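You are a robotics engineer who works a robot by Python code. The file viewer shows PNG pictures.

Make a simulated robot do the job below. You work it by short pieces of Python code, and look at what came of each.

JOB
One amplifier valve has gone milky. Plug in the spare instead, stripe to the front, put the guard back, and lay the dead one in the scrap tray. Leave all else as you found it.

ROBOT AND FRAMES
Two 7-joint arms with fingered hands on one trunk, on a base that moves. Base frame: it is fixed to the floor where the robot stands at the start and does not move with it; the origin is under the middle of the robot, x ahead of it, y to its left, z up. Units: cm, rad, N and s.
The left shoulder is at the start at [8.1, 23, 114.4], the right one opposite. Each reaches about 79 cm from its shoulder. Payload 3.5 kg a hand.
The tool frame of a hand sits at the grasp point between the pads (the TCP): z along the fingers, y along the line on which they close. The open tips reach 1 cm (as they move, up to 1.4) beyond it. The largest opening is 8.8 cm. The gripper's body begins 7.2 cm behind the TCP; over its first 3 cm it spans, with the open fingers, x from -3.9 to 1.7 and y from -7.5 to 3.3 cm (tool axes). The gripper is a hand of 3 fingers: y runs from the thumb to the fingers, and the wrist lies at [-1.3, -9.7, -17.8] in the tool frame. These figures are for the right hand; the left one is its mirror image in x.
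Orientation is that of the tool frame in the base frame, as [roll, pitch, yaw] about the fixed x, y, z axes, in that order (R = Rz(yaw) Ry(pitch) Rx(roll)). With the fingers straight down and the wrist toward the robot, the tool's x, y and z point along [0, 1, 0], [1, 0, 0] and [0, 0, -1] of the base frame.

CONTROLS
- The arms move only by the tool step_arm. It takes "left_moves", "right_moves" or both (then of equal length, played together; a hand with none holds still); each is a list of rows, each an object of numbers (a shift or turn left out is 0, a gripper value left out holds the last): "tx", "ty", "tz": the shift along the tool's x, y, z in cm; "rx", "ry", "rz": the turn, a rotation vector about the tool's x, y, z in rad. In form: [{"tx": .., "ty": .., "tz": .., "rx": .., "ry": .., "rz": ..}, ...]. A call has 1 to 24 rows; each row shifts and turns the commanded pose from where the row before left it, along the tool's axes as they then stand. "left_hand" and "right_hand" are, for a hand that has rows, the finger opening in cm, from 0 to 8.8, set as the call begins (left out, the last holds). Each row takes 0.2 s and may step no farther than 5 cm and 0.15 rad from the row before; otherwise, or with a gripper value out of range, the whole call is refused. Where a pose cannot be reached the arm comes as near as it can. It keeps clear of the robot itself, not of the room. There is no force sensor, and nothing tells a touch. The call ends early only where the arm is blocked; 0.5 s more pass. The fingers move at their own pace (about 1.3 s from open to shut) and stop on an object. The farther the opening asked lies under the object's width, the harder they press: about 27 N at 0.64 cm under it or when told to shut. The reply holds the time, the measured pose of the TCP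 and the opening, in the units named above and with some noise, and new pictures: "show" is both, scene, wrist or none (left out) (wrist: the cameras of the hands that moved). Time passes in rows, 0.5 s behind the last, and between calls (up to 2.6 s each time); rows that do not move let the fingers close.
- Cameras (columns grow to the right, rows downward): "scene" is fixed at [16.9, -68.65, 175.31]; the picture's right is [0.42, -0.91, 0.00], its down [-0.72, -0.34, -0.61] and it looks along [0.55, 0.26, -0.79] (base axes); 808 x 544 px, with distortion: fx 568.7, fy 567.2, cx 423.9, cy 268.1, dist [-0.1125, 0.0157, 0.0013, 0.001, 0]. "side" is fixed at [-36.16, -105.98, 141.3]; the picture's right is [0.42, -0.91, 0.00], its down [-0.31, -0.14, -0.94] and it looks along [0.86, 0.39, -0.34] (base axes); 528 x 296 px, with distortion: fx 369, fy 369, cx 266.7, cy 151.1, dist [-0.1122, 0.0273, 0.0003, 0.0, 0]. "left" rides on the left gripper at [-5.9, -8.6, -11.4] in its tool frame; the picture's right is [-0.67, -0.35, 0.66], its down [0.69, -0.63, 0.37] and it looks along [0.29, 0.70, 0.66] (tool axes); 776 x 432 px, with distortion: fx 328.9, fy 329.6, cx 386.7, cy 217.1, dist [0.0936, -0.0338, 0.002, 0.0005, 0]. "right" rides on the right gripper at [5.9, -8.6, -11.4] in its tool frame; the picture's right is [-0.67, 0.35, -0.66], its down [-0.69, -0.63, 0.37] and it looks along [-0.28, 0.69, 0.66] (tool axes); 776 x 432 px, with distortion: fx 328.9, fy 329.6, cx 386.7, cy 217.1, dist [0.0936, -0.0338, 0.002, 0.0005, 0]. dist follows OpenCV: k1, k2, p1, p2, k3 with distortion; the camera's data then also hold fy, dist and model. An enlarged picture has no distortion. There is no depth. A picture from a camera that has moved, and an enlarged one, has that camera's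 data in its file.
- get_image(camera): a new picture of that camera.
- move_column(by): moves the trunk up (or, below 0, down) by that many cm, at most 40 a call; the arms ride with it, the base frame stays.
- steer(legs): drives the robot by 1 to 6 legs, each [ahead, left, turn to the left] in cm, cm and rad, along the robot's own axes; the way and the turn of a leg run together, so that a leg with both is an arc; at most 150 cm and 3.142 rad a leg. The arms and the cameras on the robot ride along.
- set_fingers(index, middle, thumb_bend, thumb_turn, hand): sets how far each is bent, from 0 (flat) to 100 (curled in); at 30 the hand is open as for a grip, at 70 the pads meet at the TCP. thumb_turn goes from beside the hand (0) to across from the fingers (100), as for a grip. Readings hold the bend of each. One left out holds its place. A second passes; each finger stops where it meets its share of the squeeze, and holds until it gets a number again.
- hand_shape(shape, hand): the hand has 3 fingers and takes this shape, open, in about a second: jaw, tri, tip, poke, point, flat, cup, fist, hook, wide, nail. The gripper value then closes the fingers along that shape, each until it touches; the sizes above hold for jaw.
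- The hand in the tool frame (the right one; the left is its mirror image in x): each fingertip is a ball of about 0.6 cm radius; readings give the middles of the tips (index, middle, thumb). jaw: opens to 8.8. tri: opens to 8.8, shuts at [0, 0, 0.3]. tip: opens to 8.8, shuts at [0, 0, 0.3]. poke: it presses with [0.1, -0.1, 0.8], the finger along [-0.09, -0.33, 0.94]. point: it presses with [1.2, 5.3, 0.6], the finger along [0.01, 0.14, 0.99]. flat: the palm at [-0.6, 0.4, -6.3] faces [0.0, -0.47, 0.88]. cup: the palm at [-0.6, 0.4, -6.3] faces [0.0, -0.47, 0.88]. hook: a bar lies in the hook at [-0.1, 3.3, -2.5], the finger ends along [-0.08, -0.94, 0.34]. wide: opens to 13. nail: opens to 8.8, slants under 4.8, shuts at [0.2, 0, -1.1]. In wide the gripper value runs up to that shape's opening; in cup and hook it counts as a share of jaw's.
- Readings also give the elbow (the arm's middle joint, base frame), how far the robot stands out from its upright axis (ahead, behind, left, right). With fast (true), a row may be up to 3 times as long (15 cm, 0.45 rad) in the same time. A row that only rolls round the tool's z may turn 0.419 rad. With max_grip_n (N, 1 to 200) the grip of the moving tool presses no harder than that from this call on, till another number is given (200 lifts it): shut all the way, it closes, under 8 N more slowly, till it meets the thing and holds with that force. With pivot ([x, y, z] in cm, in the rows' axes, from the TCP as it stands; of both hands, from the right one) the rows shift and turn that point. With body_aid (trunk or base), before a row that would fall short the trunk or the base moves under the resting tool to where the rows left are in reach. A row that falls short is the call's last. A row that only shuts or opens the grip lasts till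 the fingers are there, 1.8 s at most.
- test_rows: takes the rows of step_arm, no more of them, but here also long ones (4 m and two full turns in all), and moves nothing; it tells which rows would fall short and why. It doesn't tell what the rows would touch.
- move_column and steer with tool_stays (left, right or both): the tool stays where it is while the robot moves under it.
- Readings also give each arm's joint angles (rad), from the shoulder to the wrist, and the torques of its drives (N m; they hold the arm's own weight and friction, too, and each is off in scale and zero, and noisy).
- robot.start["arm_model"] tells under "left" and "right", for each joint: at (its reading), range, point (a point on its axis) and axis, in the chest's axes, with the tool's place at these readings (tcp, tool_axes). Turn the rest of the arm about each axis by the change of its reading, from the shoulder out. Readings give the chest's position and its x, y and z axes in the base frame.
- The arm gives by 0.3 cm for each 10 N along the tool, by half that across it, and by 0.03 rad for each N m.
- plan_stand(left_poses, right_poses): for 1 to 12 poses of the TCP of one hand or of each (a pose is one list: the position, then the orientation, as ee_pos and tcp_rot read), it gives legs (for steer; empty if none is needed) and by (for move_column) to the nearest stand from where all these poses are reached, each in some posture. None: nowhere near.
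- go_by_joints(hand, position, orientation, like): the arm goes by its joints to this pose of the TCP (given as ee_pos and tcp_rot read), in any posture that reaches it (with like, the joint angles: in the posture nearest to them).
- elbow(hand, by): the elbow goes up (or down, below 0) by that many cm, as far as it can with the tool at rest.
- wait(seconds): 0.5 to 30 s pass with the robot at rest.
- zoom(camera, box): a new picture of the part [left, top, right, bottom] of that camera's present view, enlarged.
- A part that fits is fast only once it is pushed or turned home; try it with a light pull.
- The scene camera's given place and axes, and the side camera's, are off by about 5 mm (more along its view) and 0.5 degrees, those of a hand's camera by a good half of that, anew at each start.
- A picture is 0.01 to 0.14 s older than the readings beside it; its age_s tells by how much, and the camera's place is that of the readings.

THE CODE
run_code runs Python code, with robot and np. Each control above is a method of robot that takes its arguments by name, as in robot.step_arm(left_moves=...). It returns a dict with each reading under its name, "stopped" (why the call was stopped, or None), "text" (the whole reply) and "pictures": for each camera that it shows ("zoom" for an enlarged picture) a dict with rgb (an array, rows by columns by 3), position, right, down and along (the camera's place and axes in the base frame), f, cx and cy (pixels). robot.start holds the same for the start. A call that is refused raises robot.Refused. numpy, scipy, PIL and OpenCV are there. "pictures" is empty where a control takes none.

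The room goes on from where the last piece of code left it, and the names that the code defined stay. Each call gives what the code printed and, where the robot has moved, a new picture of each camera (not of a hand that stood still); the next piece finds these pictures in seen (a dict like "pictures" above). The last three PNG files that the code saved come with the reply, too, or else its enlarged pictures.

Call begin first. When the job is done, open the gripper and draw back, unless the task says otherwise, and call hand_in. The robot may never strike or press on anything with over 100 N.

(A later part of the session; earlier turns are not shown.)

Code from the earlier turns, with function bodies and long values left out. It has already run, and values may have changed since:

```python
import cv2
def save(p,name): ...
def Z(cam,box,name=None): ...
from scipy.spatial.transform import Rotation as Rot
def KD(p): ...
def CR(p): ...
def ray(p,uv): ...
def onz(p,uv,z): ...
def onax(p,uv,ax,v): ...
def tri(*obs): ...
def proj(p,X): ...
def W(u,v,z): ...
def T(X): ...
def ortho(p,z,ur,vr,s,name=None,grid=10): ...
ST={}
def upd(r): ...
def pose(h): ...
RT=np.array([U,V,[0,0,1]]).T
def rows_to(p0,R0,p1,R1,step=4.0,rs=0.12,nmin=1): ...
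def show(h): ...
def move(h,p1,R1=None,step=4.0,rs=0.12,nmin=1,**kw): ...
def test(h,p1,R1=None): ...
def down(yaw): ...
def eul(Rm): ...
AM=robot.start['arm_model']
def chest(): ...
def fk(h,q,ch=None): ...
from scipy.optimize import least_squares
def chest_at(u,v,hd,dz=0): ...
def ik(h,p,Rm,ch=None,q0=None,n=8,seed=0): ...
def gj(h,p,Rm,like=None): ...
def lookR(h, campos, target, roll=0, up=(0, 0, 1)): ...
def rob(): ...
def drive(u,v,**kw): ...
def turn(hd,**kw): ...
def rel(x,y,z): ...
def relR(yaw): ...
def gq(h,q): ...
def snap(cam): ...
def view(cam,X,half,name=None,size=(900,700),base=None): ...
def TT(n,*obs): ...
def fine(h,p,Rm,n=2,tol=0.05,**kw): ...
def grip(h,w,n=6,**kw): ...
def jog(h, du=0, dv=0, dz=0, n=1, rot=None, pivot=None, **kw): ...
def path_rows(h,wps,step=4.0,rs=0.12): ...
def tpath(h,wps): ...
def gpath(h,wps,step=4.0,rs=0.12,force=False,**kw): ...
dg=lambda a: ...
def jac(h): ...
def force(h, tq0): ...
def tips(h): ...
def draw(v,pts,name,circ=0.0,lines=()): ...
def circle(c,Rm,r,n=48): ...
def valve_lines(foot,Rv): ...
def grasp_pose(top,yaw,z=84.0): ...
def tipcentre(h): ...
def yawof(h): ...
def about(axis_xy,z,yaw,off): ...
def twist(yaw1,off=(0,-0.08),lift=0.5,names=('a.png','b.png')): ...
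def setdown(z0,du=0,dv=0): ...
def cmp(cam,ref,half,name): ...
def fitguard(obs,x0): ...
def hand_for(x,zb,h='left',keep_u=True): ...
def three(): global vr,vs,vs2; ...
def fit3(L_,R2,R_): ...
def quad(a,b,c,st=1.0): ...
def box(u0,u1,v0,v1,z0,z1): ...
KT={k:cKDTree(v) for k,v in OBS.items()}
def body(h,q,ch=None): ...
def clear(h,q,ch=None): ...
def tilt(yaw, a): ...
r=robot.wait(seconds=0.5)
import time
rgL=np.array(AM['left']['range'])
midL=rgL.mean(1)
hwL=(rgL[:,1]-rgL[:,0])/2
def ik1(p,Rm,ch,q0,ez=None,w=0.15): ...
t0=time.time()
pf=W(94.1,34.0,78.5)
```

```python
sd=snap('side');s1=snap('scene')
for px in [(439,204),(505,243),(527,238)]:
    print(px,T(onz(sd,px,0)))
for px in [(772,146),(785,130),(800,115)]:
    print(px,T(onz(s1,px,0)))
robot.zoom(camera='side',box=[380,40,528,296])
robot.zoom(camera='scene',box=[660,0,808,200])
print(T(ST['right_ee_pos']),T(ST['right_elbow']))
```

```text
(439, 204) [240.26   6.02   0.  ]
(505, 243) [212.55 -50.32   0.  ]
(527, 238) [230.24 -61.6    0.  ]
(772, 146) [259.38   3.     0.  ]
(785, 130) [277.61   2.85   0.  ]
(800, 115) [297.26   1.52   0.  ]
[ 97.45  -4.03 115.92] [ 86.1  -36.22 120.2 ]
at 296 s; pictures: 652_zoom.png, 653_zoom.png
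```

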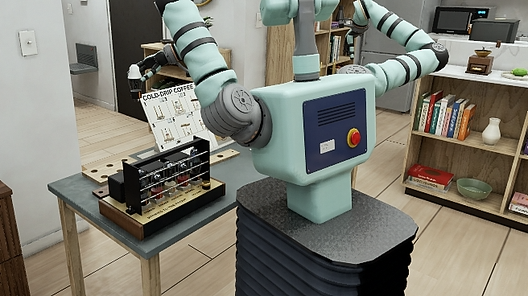

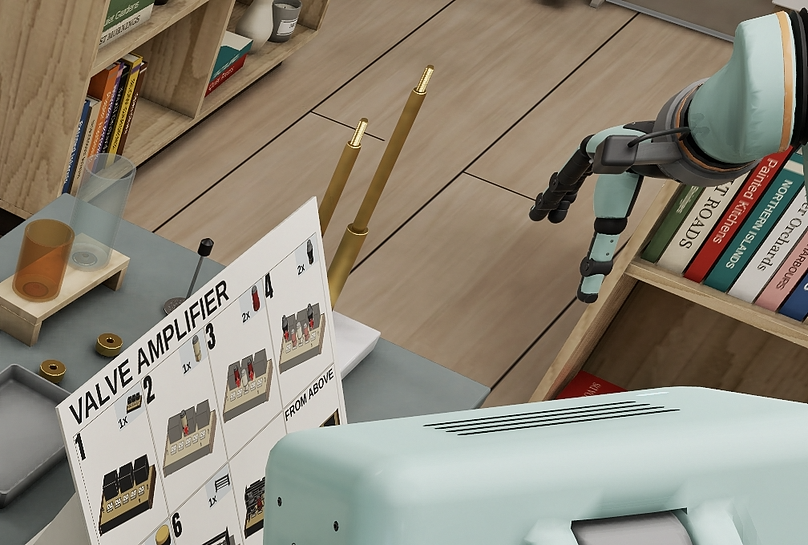

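```python
r=jog('left',0,0,3,n=3)
r=drive(40,-30.5); print(r['stopped']); show('left')
r=turn(np.radians(40)); print(r['stopped']); show('left'); show('right')
print(clear('left',ST['left_joint angles']), ST['left_opening'])
```

```text
moved [0.16 0.24 2.98] rot [-0. -0. -0.] now [ 22.14  30.15 117.06] open 3.63
[-2.7558577232177157, -5.595562437412106, 0.0] -> [ 39.94 -30.41   1.37]
None
left T [ 27.07  26.19 117.28] x [-0.5  -0.01  0.87] y [0.   1.   0.01] z [-0.87  0.   -0.5 ] open 3.63 q [2.686, 0.705, -2.375, 1.693, -2.217, 1.913, -2.869] elbow [ 20.66   0.33 138.74]
[ 40.44 -30.84   0.7 ]
None
left T [ 64.85  22.3  117.02] x [-0.39  0.3   0.87] y [0.62 0.79 0.  ] z [-0.68  0.54 -0.5 ] open 3.63 q [2.688, 0.703, -2.375, 1.693, -2.217, 1.915, -2.869] elbow [ 43.92   5.64 138.74]
right T [102.98 -51.02 116.  ] x [-0.01  1.   -0.  ] y [1.   0.01 0.  ] z [ 0.  0. -1.] open 8.78 q [2.058, 2.258, -1.401, 1.909, -2.279, 1.902, -3.019] elbow [ 74.48 -69.42 120.67]
[(14.8, 'ampcard', 'knuckle'), (19.1, 'guard', 'upper')] 3.63
at 301 s; pictures: scene, right, left, side
```

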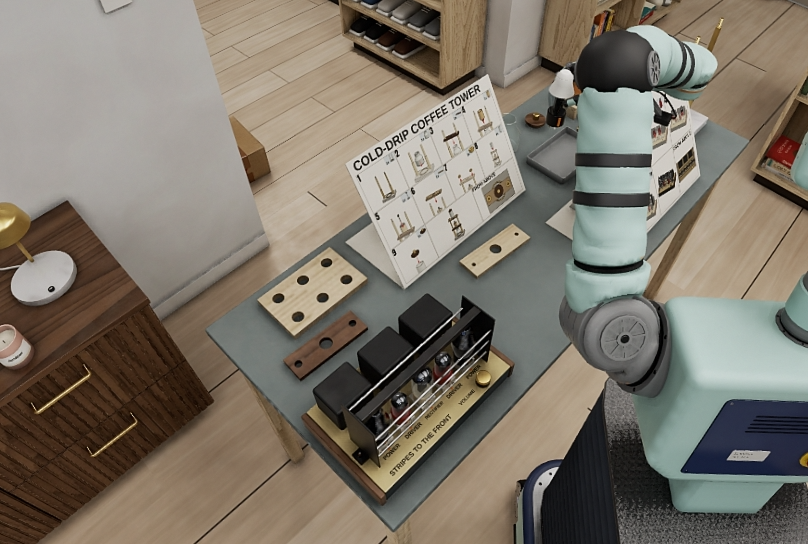

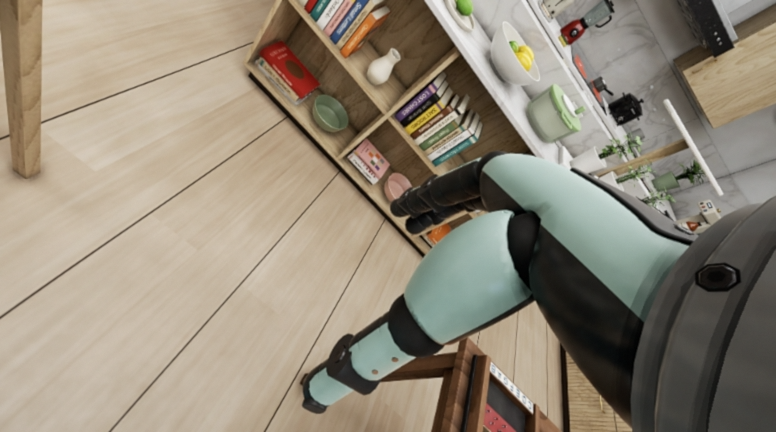

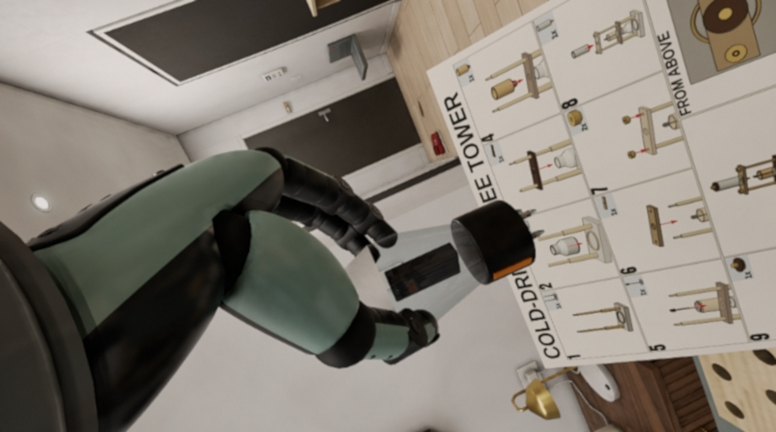

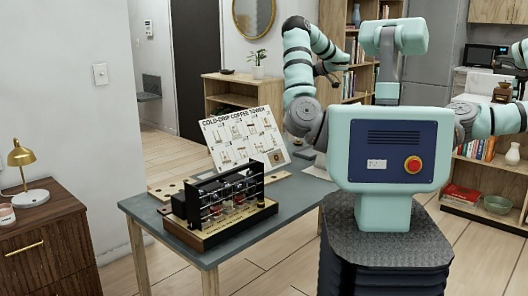

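```python
p=seen['right']
for px in [(383,378),(440,425),(470,340),(20,178)]:
    print(px,T(onz(p,px,0)),T(onz(p,px,60)),T(onz(p,px,90)))
L0=snap('left')
ok=gpath('left',[(W(65,23,114),tilt(58,20))],step=2,rs=0.07)
print(clear('left',ST['left_joint angles']), ST['left_opening'],ST['left_fingertips'])
```

```text
(383, 378) [ 154.43 -136.7    -0.  ] [126.16 -93.62  60.  ] [112.02 -72.08  90.  ]
(440, 425) [ 155.48 -177.16   -0.  ] [ 126.71 -115.04   60.  ] [112.33 -83.97  90.  ]
(470, 340) [ 207.31 -186.83    0.  ] [ 154.14 -120.15   60.  ] [127.56 -86.81  90.  ]
(20, 178) [133.1    3.28   0.  ] [114.87 -19.54  60.  ] [105.75 -30.95  90.  ]
every row is in reach
err [0.05 0.05 0.1 ] [-0.  0.  0.]
left T [ 65.05  23.05 114.1 ] x [-0.8   0.5   0.34] y [ 0.53  0.85 -0.  ] z [-0.29  0.18 -0.94] open 3.61 q [2.566, 1.11, -2.115, 1.758, -2.072, 1.693, -2.494] elbow [ 35.31  13.52 135.51]
[(12.8, 'ampcard', 'tips'), (18.9, 'guard', 'upper')] 3.61 [[-0.45, 2.39, 0.31], [0.89, 2.47, 0.33], [0.0, -2.57, 0.14]]
at 303 s; pictures: scene, left, side
```

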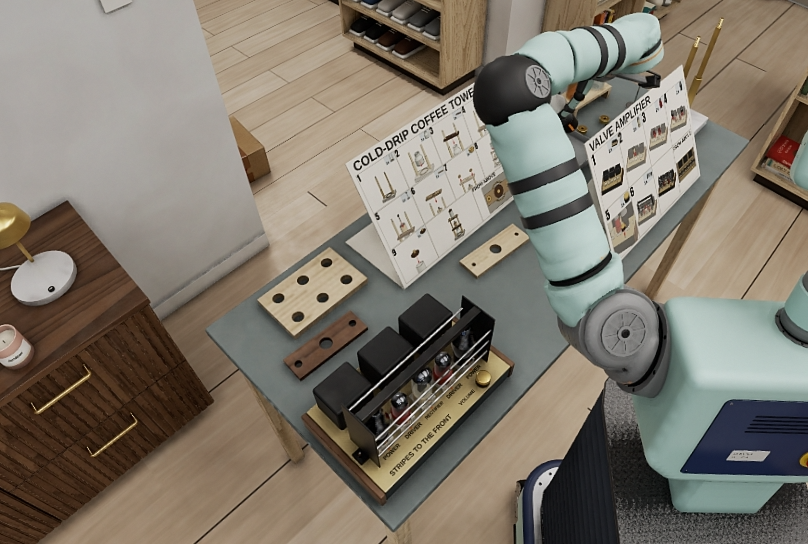

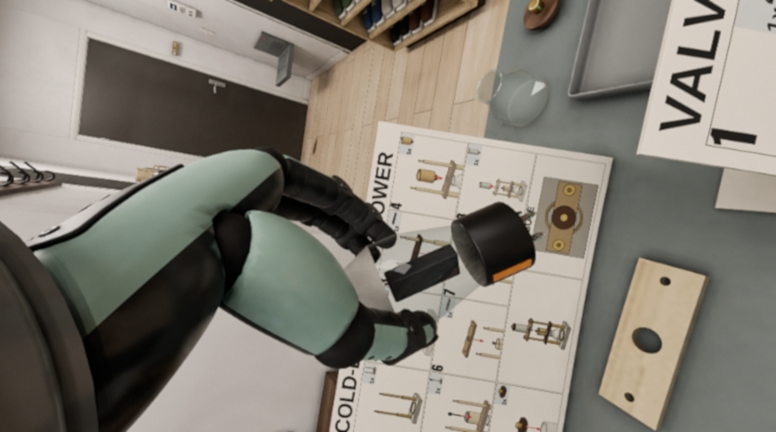

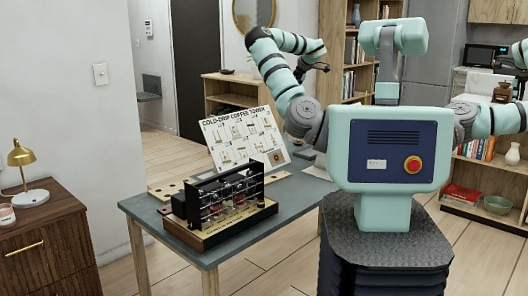

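```python
ok=gpath('left',[(W(67,29,112),tilt(65,-30))],step=2,rs=0.07)
print(clear('left',ST['left_joint angles']), ST['left_opening'],ST['left_fingertips'])
```

```text
every row is in reach
err [-0.12 -0.04  0.  ] [-0.   -0.01  0.  ]
left T [ 66.88  28.96 112.  ] x [-0.78  0.36 -0.51] y [0.42 0.91 0.  ] z [ 0.46 -0.21 -0.86] open 3.58 q [2.18, 1.55, -1.819, 1.81, -1.864, 0.97, -1.983] elbow [ 25.32  19.27 126.73]
[(14.5, 'ampcard', 'tips'), (17.1, 'guard', 'upper')] 3.58 [[-0.45, 2.39, 0.31], [0.89, 2.47, 0.33], [0.0, -2.57, 0.14]]
at 307 s; pictures: scene, left, side
```

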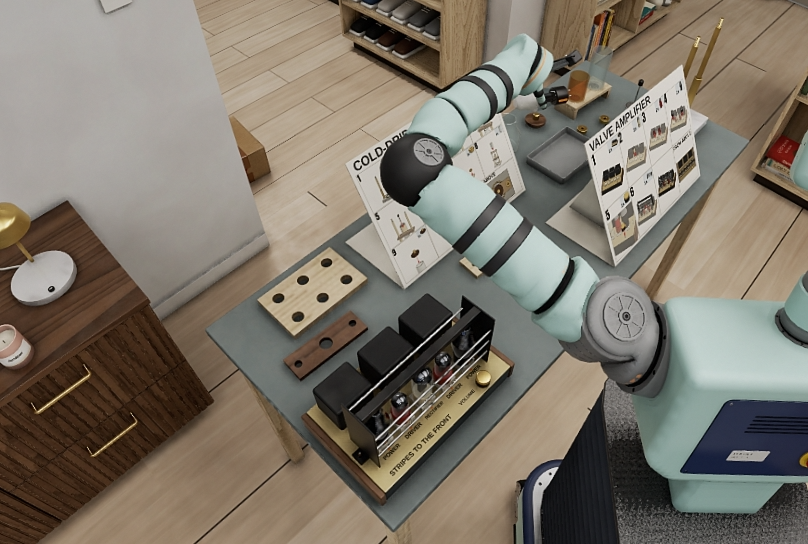

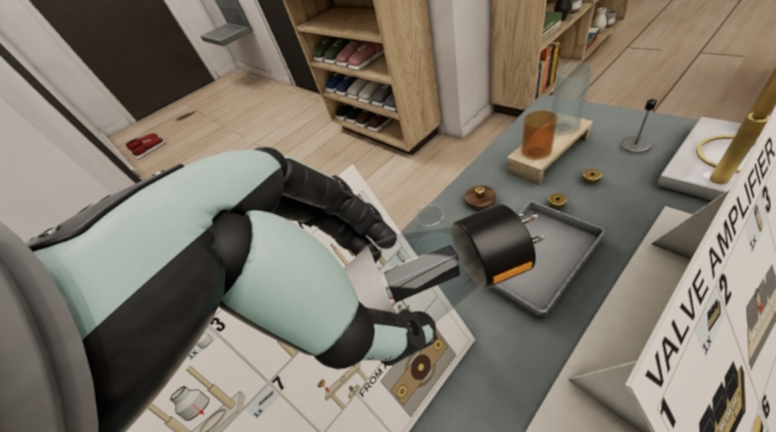

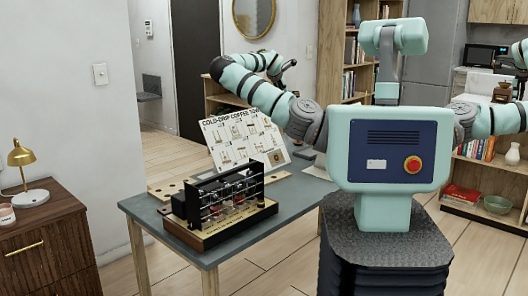

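```python
r=drive(65,-30.0); print(r['stopped']); show('left'); show('right')
print(clear('left',ST['left_joint angles']), ST['left_opening'])
def simpath(wps,n=6):
    p0,R0=pose('left');q=np.array(ST['left_joint angles']);ch=chest()
    for p1,R1 in wps:
        dv=Rot.from_matrix(R0.T@R1).as_rotvec()
        for t in np.linspace(0,1,n+1)[1:]:
            p=p0+(p1-p0)*t;Rm=R0@Rot.from_rotvec(dv*t).as_matrix()
            q0=q.copy()
            def f(x):
                a,b,_=fk('left',x,ch);return np.r_[a-p,30*Rot.from_matrix(b@Rm.T).as_rotvec(),0.3*(x-q0)]
            q=least_squares(f,q0,max_nfev=20).x
            print(np.round(T(p),1),np.round(q,2),np.round(T(fk('left',q,ch)[2][3])),clear('left',q,ch))
        p0,R0=p1,R1
simpath([(W(94,34,100),tilt(65,-30)),(W(94.1,34,78.5),tilt(65,-30))],n=4)
```

```text
[19.385637137845404, -15.1117123793624, 0.0] -> [ 64.12 -30.1    0.7 ]
None
left T [ 91.34  29.18 112.03] x [-0.78  0.37 -0.51] y [0.42 0.91 0.  ] z [ 0.46 -0.21 -0.86] open 3.57 q [2.18, 1.552, -1.819, 1.81, -1.864, 0.972, -1.983] elbow [ 49.46  19.5  126.65]
right T [127.23 -50.73 116.09] x [-0.01  1.    0.  ] y [1.   0.01 0.  ] z [ 0.  0. -1.] open 8.78 q [2.058, 2.26, -1.403, 1.908, -2.279, 1.901, -3.021] elbow [ 98.85 -69.54 120.46]
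[(12.6, 'ampcard', 'thumb'), (21.2, 'coffee', 'knuckle')] 3.57
[ 92.   30.4 109. ] [ 2.11  1.51 -1.83  1.78 -1.89  0.88 -1.93] [ 51.  20. 126.] [(10.7, 'ampcard', 'thumb'), (19.3, 'coffee', 'knuckle')]
[ 92.7  31.6 106. ] [ 2.03  1.48 -1.85  1.74 -1.91  0.8  -1.89] [ 52.  21. 125.] [(9.6, 'ampcard', 'thumb'), (17.5, 'glass', 'tips')]
[ 93.3  32.8 103. ] [ 1.96  1.44 -1.85  1.69 -1.93  0.72 -1.85] [ 53.  21. 124.] [(9.5, 'ampcard', 'thumb'), (15.4, 'glass', 'tips')]
[ 94.  34. 100.] [ 1.89  1.39 -1.86  1.64 -1.94  0.64 -1.82] [ 54.  22. 123.] [(9.0, 'ampcard', 'wrist'), (13.6, 'glass', 'tips')]
[94.  34.  94.6] [ 1.76  1.35 -1.85  1.63 -2.1   0.55 -1.65] [ 55.  23. 120.] [(6.0, 'ampcard', 'cam'), (10.1, 'flask', 'tips')]
[94.1 34.  89.2] [ 1.61  1.29 -1.79  1.59 -2.28  0.49 -1.48] [ 56.  23. 117.] [(3.7, 'ampcard', 'fore'), (6.6, 'flask', 'tips')]
[94.1 34.  83.9] [ 1.45  1.22 -1.72  1.51 -2.45  0.45 -1.36] [ 57.  23. 113.] [(2.2, 'ampcard', 'fore'), (3.2, 'flask', 'knuckle')]
[94.1 34.  78.5] [ 1.3   1.13 -1.64  1.4  -2.59  0.41 -1.28] [ 58.  23. 109.] [(2.4, 'ampcard', 'fore'), (2.5, 'flask', 'knuckle')]
at 309 s; pictures: scene, right, left, side
```

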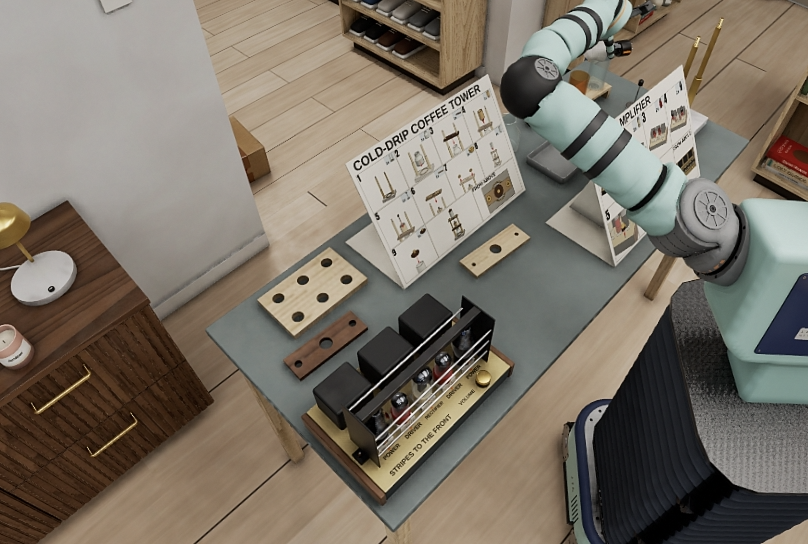

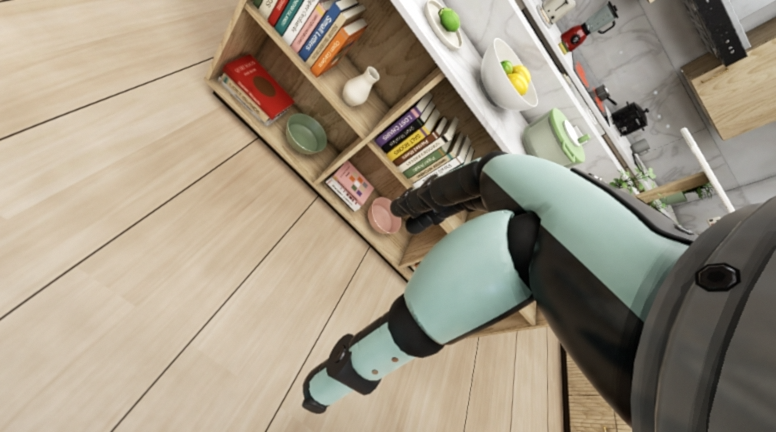

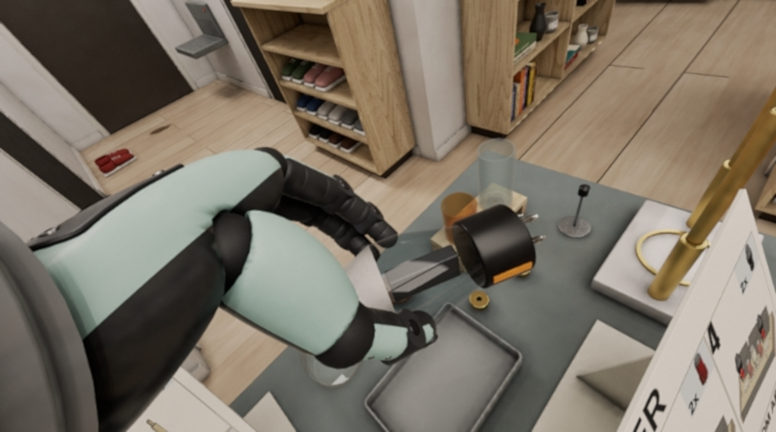

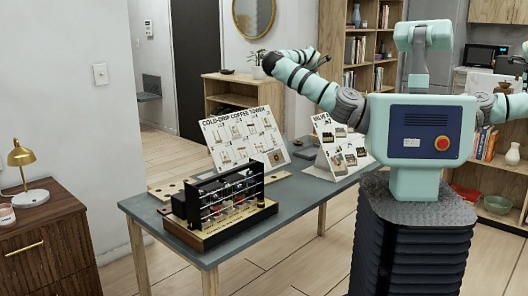

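```python
p=seen['left']
for px in [(451,305),(522,355),(365,402)]: print(px,T(onz(p,px,78)))
simpath([(W(94,38,100),tilt(62,-30)),(W(94,37.5,89),tilt(62,-30)),(W(94.3,34.4,81),tilt(62,-30)),(W(94.3,34.4,78.5),tilt(62,-30))],n=2)
```

```text
(451, 305) [103.93  39.51  78.  ]
(522, 355) [103.82  28.43  78.  ]
(365, 402) [86.33 40.42 78.  ]
[ 92.7  33.6 106. ] [ 2.    1.46 -1.83  1.65 -1.79  0.76 -2.04] [ 52.  21. 124.] [(11.4, 'ampcard', 'thumb'), (16.4, 'coffee', 'palm')]
[ 94.  38. 100.] [ 1.81  1.35 -1.79  1.43 -1.62  0.61 -2.22] [ 55.  22. 121.] [(10.9, 'coffee', 'flange'), (11.8, 'ampcard', 'fore')]
[94.  37.8 94.5] [ 1.71  1.31 -1.81  1.43 -1.71  0.48 -2.08] [ 56.  23. 119.] [(8.6, 'ampcard', 'fore'), (8.6, 'flask', 'tips')]
[94.  37.5 89. ] [ 1.6   1.25 -1.8   1.4  -1.84  0.37 -1.91] [ 57.  23. 116.] [(4.3, 'flask', 'tips'), (6.0, 'ampcard', 'fore')]
[94.2 36.  85. ] [ 1.47  1.22 -1.71  1.42 -2.12  0.37 -1.69] [ 57.  23. 114.] [(2.7, 'flask', 'knuckle'), (4.0, 'ampcard', 'fore')]
[94.3 34.4 81. ] [ 1.33  1.17 -1.6   1.41 -2.36  0.39 -1.54] [ 57.  23. 110.] [(2.3, 'flask', 'knuckle'), (2.7, 'ampcard', 'fore')]
[94.3 34.4 79.8] [ 1.29  1.15 -1.58  1.38 -2.38  0.37 -1.52] [ 57.  23. 109.] [(2.3, 'flask', 'knuckle'), (2.8, 'ampcard', 'fore')]
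[94.3 34.4 78.5] [ 1.26  1.12 -1.57  1.35 -2.41  0.36 -1.51] [ 58.  23. 108.] [(2.3, 'flask', 'knuckle'), (3.0, 'ampcard', 'fore')]
at 309 s; pictures: none, as the robot has not moved
```

```python
ok=gpath('left',[(W(94,37.5,101),tilt(63,-30))],step=2.5,rs=0.07)
print(clear('left',ST['left_joint angles']))
if clear('left',ST['left_joint angles'])[0][0]>7:
    ok=gpath('left',[(W(94.3,36.8,92),tilt(63,-30))],step=2,rs=0.07)
print(clear('left',ST['left_joint angles']), ST['left_opening'],ST['trunk travel left (down, up)'])
```

```text
every row is in reach
err [ 0.02 -0.01 -0.22] [-0.01 -0.    0.  ]
left T [ 94.02  37.49 100.78] x [-0.77  0.39 -0.5 ] y [ 0.45  0.89 -0.  ] z [ 0.45 -0.23 -0.86] open 3.51 q [1.838, 1.375, -1.792, 1.468, -1.669, 0.634, -2.162] elbow [ 54.73  22.04 121.72]
[(11.7, 'coffee', 'flange'), (12.4, 'ampcard', 'fore')]
every row is in reach
err [0.04 0.26 0.31] [ 0.01 -0.    0.  ]
left T [94.34 37.06 92.31] x [-0.77  0.4  -0.5 ] y [0.45 0.89 0.01] z [ 0.45 -0.22 -0.87] open 3.5 q [1.677, 1.292, -1.834, 1.464, -1.895, 0.431, -1.854] elbow [ 56.04  23.03 118.85]
[(7.1, 'flask', 'tips'), (7.2, 'ampcard', 'fore')] 3.5 [-20.0, 25.4]
at 313 s; pictures: scene, left, side
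```

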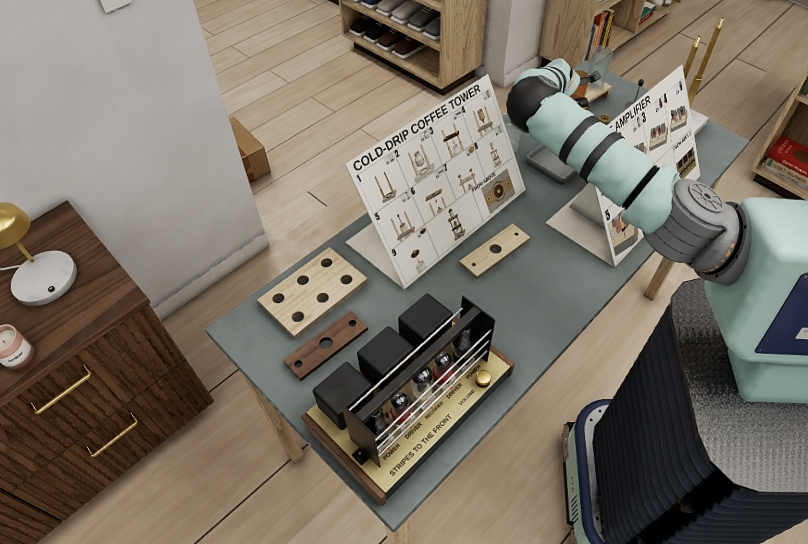

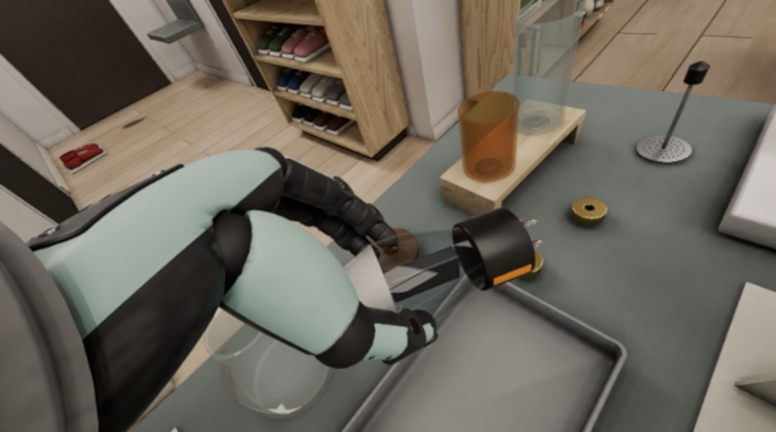

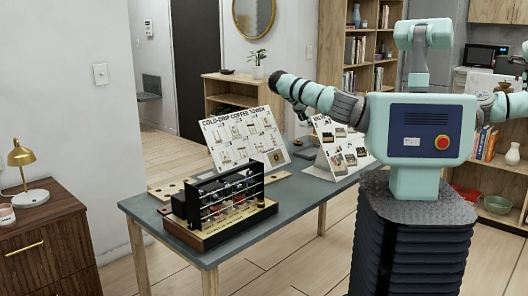

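```python
print(ST['left_fingertips'],ST['left_bend'])
from PIL import Image
a=np.asarray(L0['rgb'])[170:370,320:570];b=np.asarray(seen['left']['rgb'])[170:370,320:570]
Image.fromarray(np.hstack([cv2.resize(x,None,fx=3,fy=3,interpolation=cv2.INTER_CUBIC) for x in (a,b)])).save('a.png')
```

```text
[[-0.48, 2.42, 0.46], [0.89, 2.47, 0.33], [0.0, -2.57, 0.14]] [53.0, 53.0, 55.0, 100.0]
at 313 s; pictures: a.png
```

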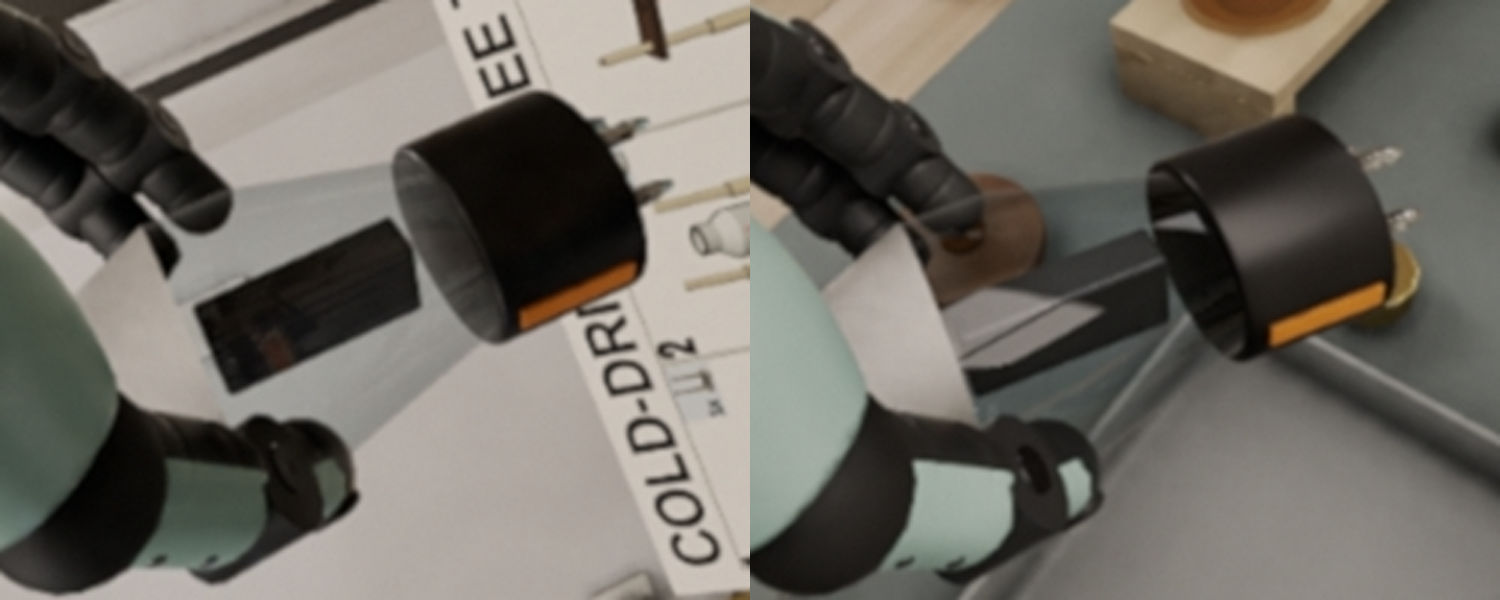

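```python
Rf=tilt(64,-30)
ok=gpath('left',[(W(94.4,35.2,86),Rf)],step=1.5,rs=0.07)
c=clear('left',ST['left_joint angles']);print(c)
if c[0][0]>2.5:
    ok=gpath('left',[(W(94.4,34.5,82.5),Rf),(W(94.4,34.4,80.8),Rf)],step=1.2,rs=0.07)
print(clear('left',ST['left_joint angles']), ST['left_opening'],ST['trunk travel left (down, up)'])
```

```text
every row is in reach
err [-0.    0.03 -0.25] [ 0.   -0.   -0.01]
left T [94.4  35.23 85.75] x [-0.77  0.39 -0.5 ] y [0.44 0.9  0.  ] z [ 0.45 -0.22 -0.86] open 3.5 q [1.496, 1.23, -1.744, 1.473, -2.264, 0.4, -1.52] elbow [ 57.23  23.38 114.85]
[(3.5, 'ampcard', 'fore'), (3.9, 'flask', 'knuckle')]
every row is in reach
err [-0.06 -0.17 -0.01] [-0. -0.  0.]
left T [94.34 34.23 80.79] x [-0.78  0.38 -0.5 ] y [ 0.44  0.9  -0.  ] z [ 0.45 -0.22 -0.87] open 3.5 q [1.342, 1.168, -1.642, 1.431, -2.473, 0.407, -1.384] elbow [ 57.26  22.99 111.14]
[(2.1, 'flask', 'knuckle'), (2.5, 'ampcard', 'fore')] 3.5 [-20.0, 25.4]
at 315 s; pictures: scene, left, side
```

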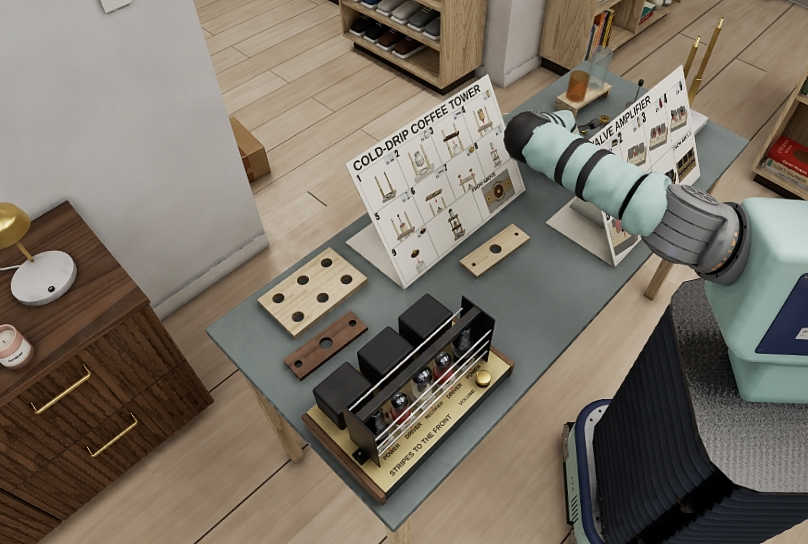

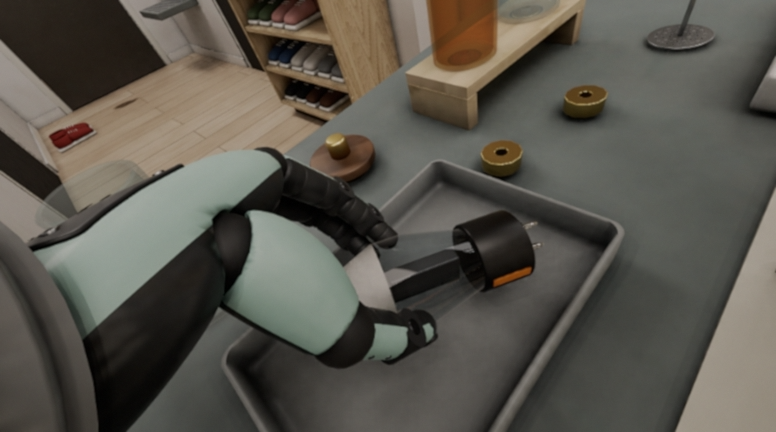

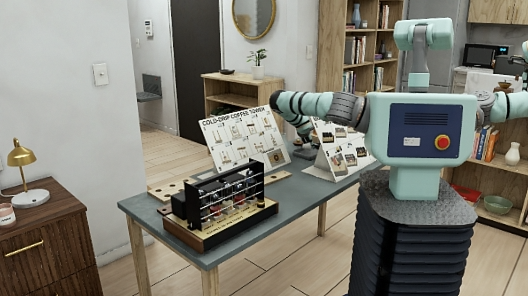

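```python
p=seen['left']
for px in [(438,160),(624,227),(222,355)]: print(px,T(onz(p,px,78)))
print('pins at',T(onz(p,(538,235),80)),' tips',[np.round(T(x),1) for x in tips('left')])
jog('left',0,-0.2,-1.0,n=2)
tq0=np.array(ST['left_joint torques'])
for i in range(8):
    jog('left',0,0,-0.2,n=1)
    F=force('left',tq0);z=T(pose('left')[0])[2]
    print('  F',np.round(F,1),'z',round(z,2))
    if F[2]>3.5 or z<78.65: break
print(clear('left',ST['left_joint angles']))
```

```text
(438, 160) [104.52  40.5   78.  ]
(624, 227) [104.34  28.5   78.  ]
(222, 355) [86.13 41.15 78.  ]
pins at [100.25  31.01  80.  ]  tips [array([96. , 36.1, 80.6]), array([94.9, 36.7, 80.1]), array([93.3, 31.9, 80.7])]
moved [-0.23 -0.07 -0.82] rot [-0.  0. -0.] now [94.11 34.16 79.97] open 3.5
moved [ 0.12 -0.1  -0.26] rot [-0.  0.  0.] now [94.23 34.07 79.71] open 3.5
  F [-4.6 -2.8  3.2] z 79.71
moved [ 0.01 -0.05 -0.16] rot [0. 0. 0.] now [94.24 34.01 79.55] open 3.5
  F [-4.8 -2.7  3.5] z 79.55
moved [ 0.11  0.01 -0.22] rot [0. 0. 0.] now [94.35 34.02 79.33] open 3.5
  F [-2.4 -1.3  1.1] z 79.33
moved [-0.1   0.08 -0.07] rot [0. 0. 0.] now [94.25 34.1  79.26] open 3.5
  F [-2.7 -2.1  3.9] z 79.26
[(2.4, 'ampcard', 'fore'), (2.5, 'flask', 'knuckle')]
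at 318 s; pictures: scene, left, side
```

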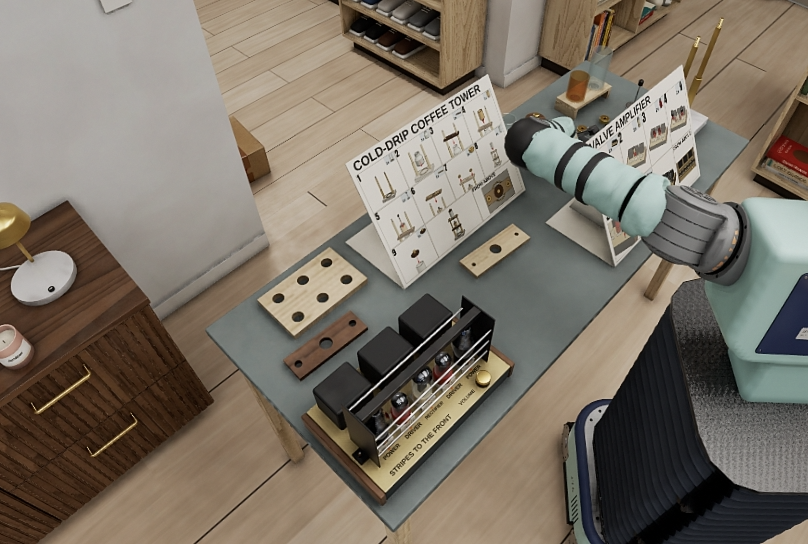

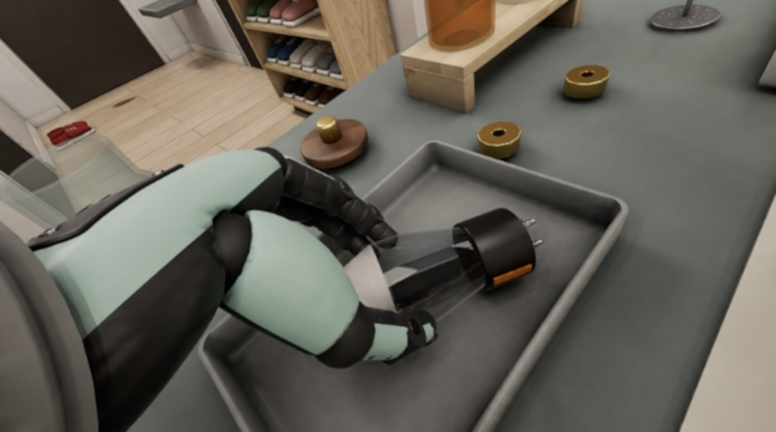

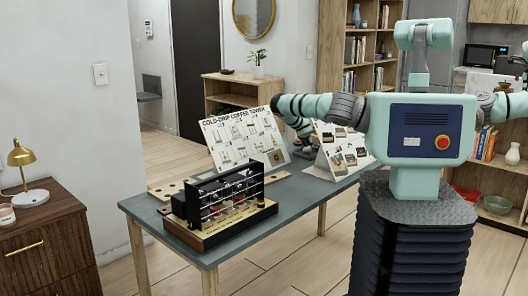

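```python
def stripe(p):
    im=np.asarray(p['rgb']).astype(int)[240:310,470:560]
    m=(im[...,0]>110)&(im[...,0]-im[...,2]>80)
    ys,xs=np.nonzero(m);return np.round([xs.mean()+470,ys.mean()+240],2),m.sum()
print(stripe(seen['left']))
s0=stripe(seen['left'])[0]
for i in range(6):
    r=jog('left',0,0,-0.2,n=1,show='wrist')
    F=force('left',tq0);z=T(pose('left')[0])[2];s=stripe(r['pictures']['left'])
    print('  F',np.round(F,1),'z',round(z,2),s)
    if F[2]>7 or z<78.5 or abs(s[0][1]-s0[1])>2: break
print(clear('left',ST['left_joint angles']))
```

```text
(array([510.83, 273.25]), np.int64(122))
moved [-0.01 -0.   -0.04] rot [ 0.   -0.01 -0.  ] now [94.24 34.1  79.22] open 3.5
  F [-5.4 -2.1  8.6] z 79.22 (array([513.27, 270.33]), np.int64(49))
[(2.4, 'ampcard', 'fore'), (2.4, 'flask', 'knuckle')]
at 318 s; pictures: scene, side
```

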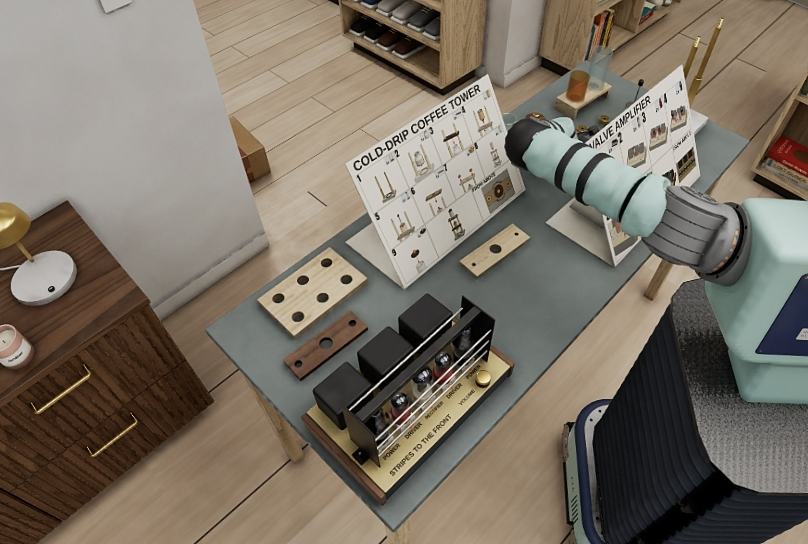

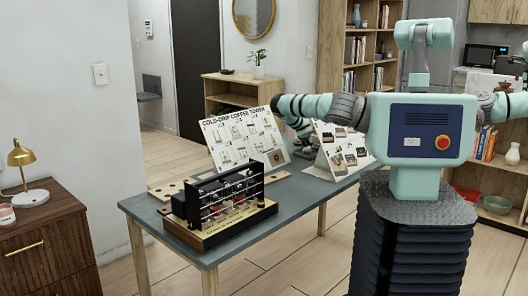

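```python
dt=np.array(ST['left_joint torques'])-tq0;print('dt',np.round(dt,2))
J=jac('left');F=force('left',tq0);print('explained',np.round(-J[:3].T@(RT@F),2))
p=r['pictures']['left'];Image.fromarray(np.asarray(p['rgb'])).resize((1552,864),Image.BICUBIC).save('a.png')
z=robot.zoom(camera='side',box=[262,90,358,175]);Image.fromarray(np.asarray(z['pictures']['zoom']['rgb'])).save('b.png')
v=view('scene',W(80,28,92),25,'c.png')
```

```text
dt [-2.39 -2.57 -1.76 -0.07  0.19  0.18 -0.2 ]
explained [-2.49 -2.56 -1.63 -0.04  0.03  0.21 -0.06]
at 318 s; pictures: a.png, b.png, c.png
```

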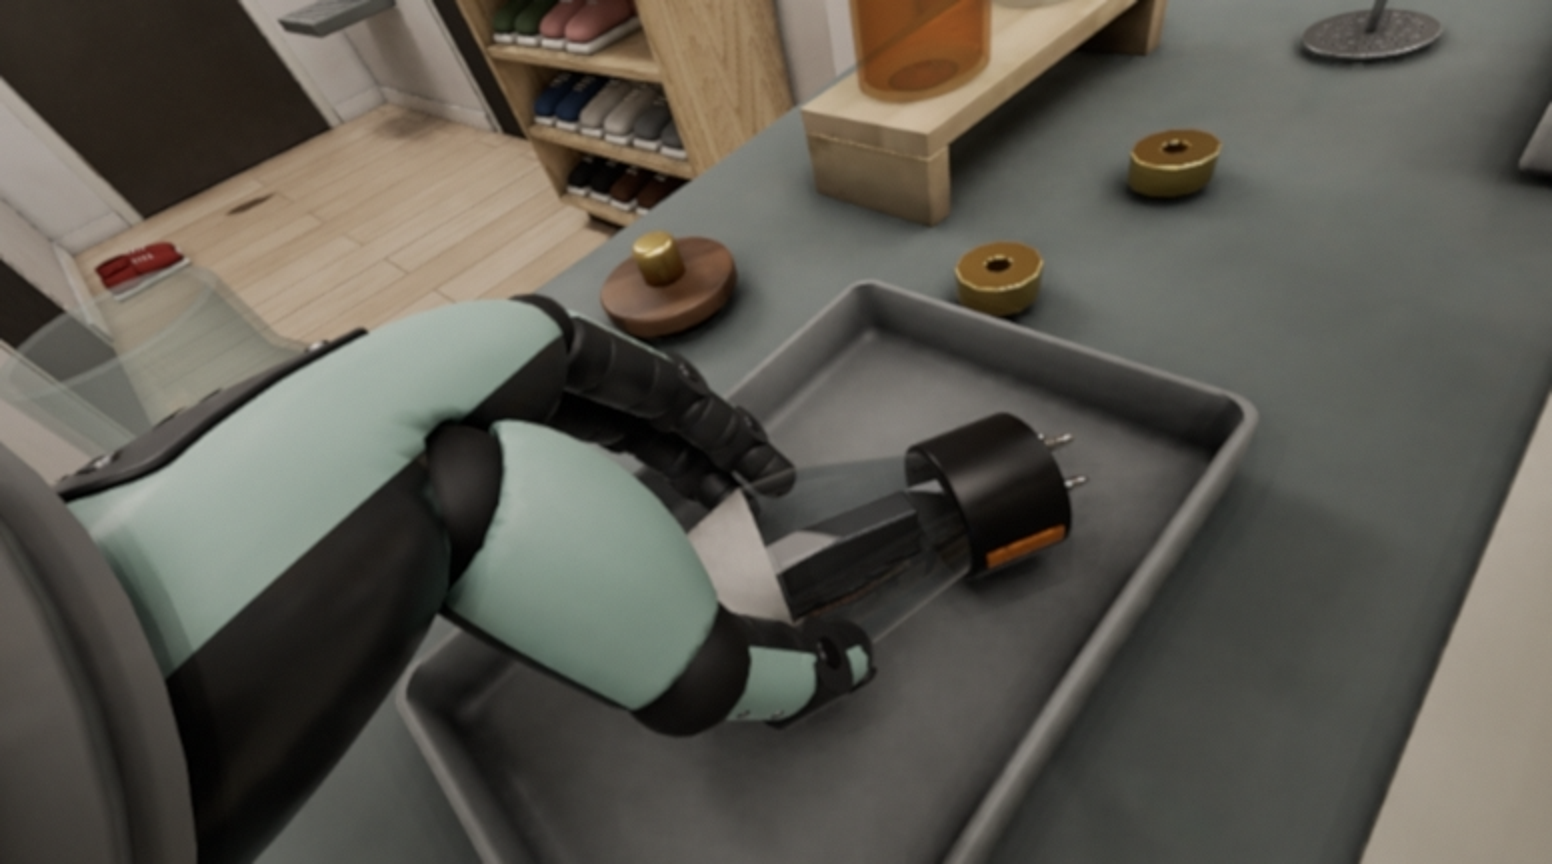

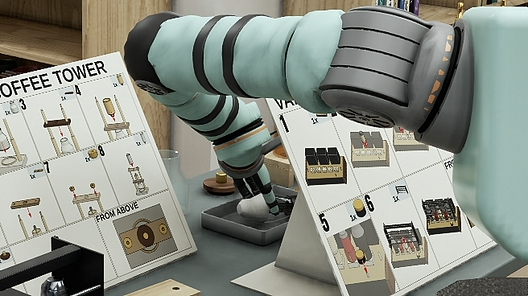

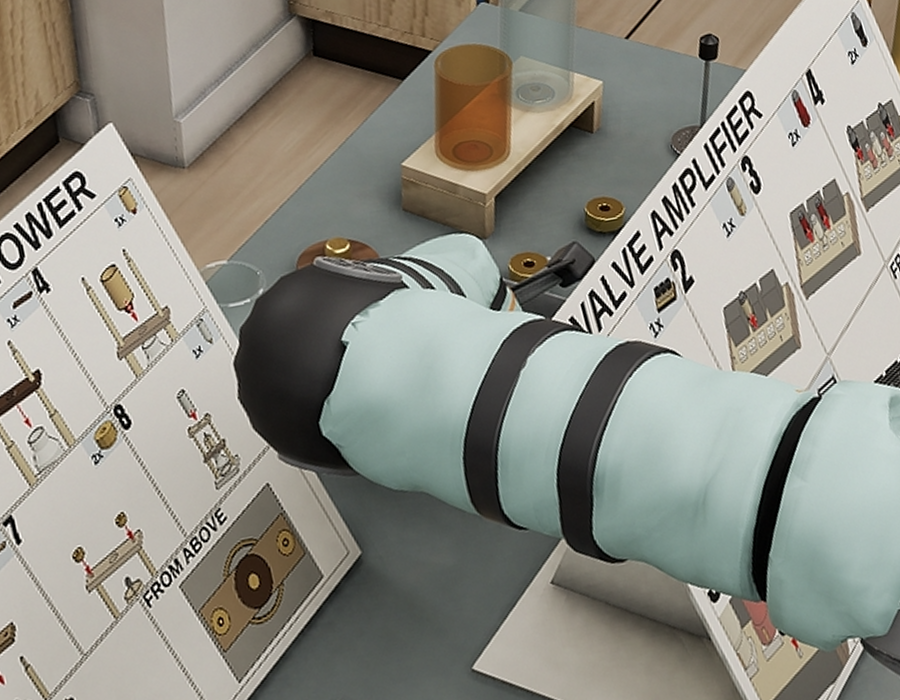

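```python
jog('left',0,0,0.05,n=1);print(np.round(force('left',tq0),1))
r=grip('left',4.6,n=4)
r=grip('left',5.6,n=4)
show('left')
```

```text
moved [-0.    0.01 -0.01] rot [0. 0. 0.] now [94.24 34.11 79.21] open 3.5
[-2.4 -1.1  5.6]
opening 4.57 tips [[-0.5, 2.86, 0.35], [0.87, 2.93, 0.32], [-0.01, -3.05, 0.22]] bend [48.0, 49.0, 50.0, 100.0]
opening 5.44 tips [[-0.47, 3.34, 0.44], [0.87, 3.38, 0.3], [-0.03, -3.41, 0.21]] bend [45.0, 45.0, 46.0, 100.0]
left T [94.23 34.18 78.97] x [-0.78  0.38 -0.5 ] y [ 0.44  0.9  -0.  ] z [ 0.45 -0.22 -0.87] open 5.44 q [1.288, 1.133, -1.609, 1.396, -2.529, 0.398, -1.354] elbow [ 57.8   22.75 109.61]
at 322 s; pictures: scene, left, side
```

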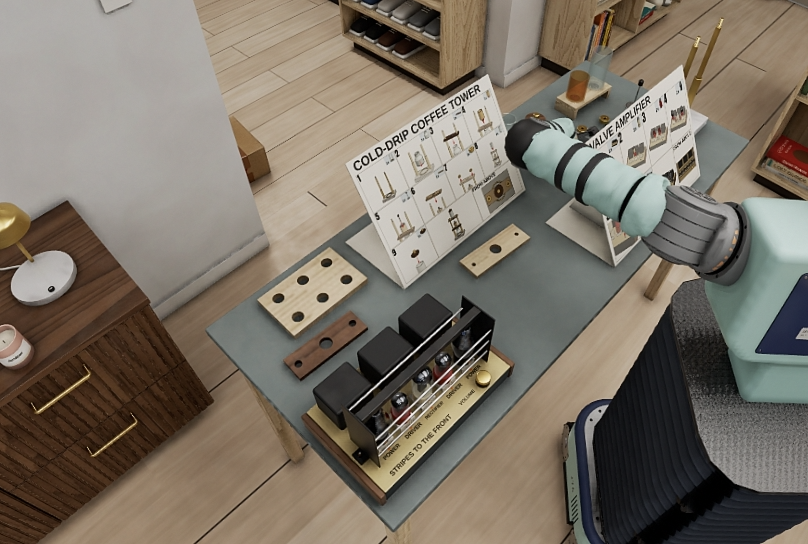

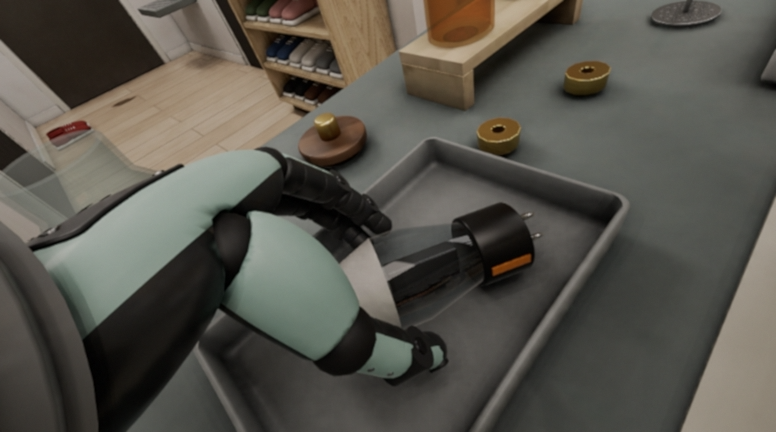

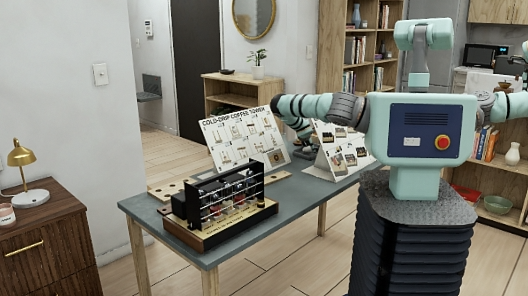

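```python
ok=gpath('left',[(W(94.4,34.5,82.5),Rf),(W(94.4,35.2,86),Rf)],step=1.2,rs=0.07)
c=clear('left',ST['left_joint angles']);print(c)
ok=gpath('left',[(W(94.3,36.8,92),Rf),(W(94,37.5,101),Rf)],step=2,rs=0.07)
print(clear('left',ST['left_joint angles']))
v=view('left',W(95.4,34,77),14,'a.png')
```

```text
every row is in reach
err [-0.02 -0.1   0.07] [-0.  0.  0.]
left T [94.38 35.1  86.07] x [-0.78  0.38 -0.5 ] y [ 0.44  0.9  -0.  ] z [ 0.45 -0.22 -0.87] open 5.44 q [1.539, 1.237, -1.784, 1.492, -2.276, 0.408, -1.48] elbow [ 56.98  23.17 115.4 ]
[(3.3, 'ampcard', 'fore'), (4.4, 'flask', 'knuckle')]
every row is in reach
err [ 0.02  0.02 -0.04] [-0.    0.   -0.01]
left T [ 94.02  37.52 100.96] x [-0.78  0.38 -0.5 ] y [ 0.44  0.9  -0.  ] z [ 0.45 -0.23 -0.87] open 5.44 q [1.854, 1.367, -1.815, 1.47, -1.682, 0.63, -2.131] elbow [ 54.9   21.91 122.16]
[(12.1, 'coffee', 'flange'), (12.4, 'ampcard', 'fore')]
at 326 s; pictures: scene, left, side, a.png
```

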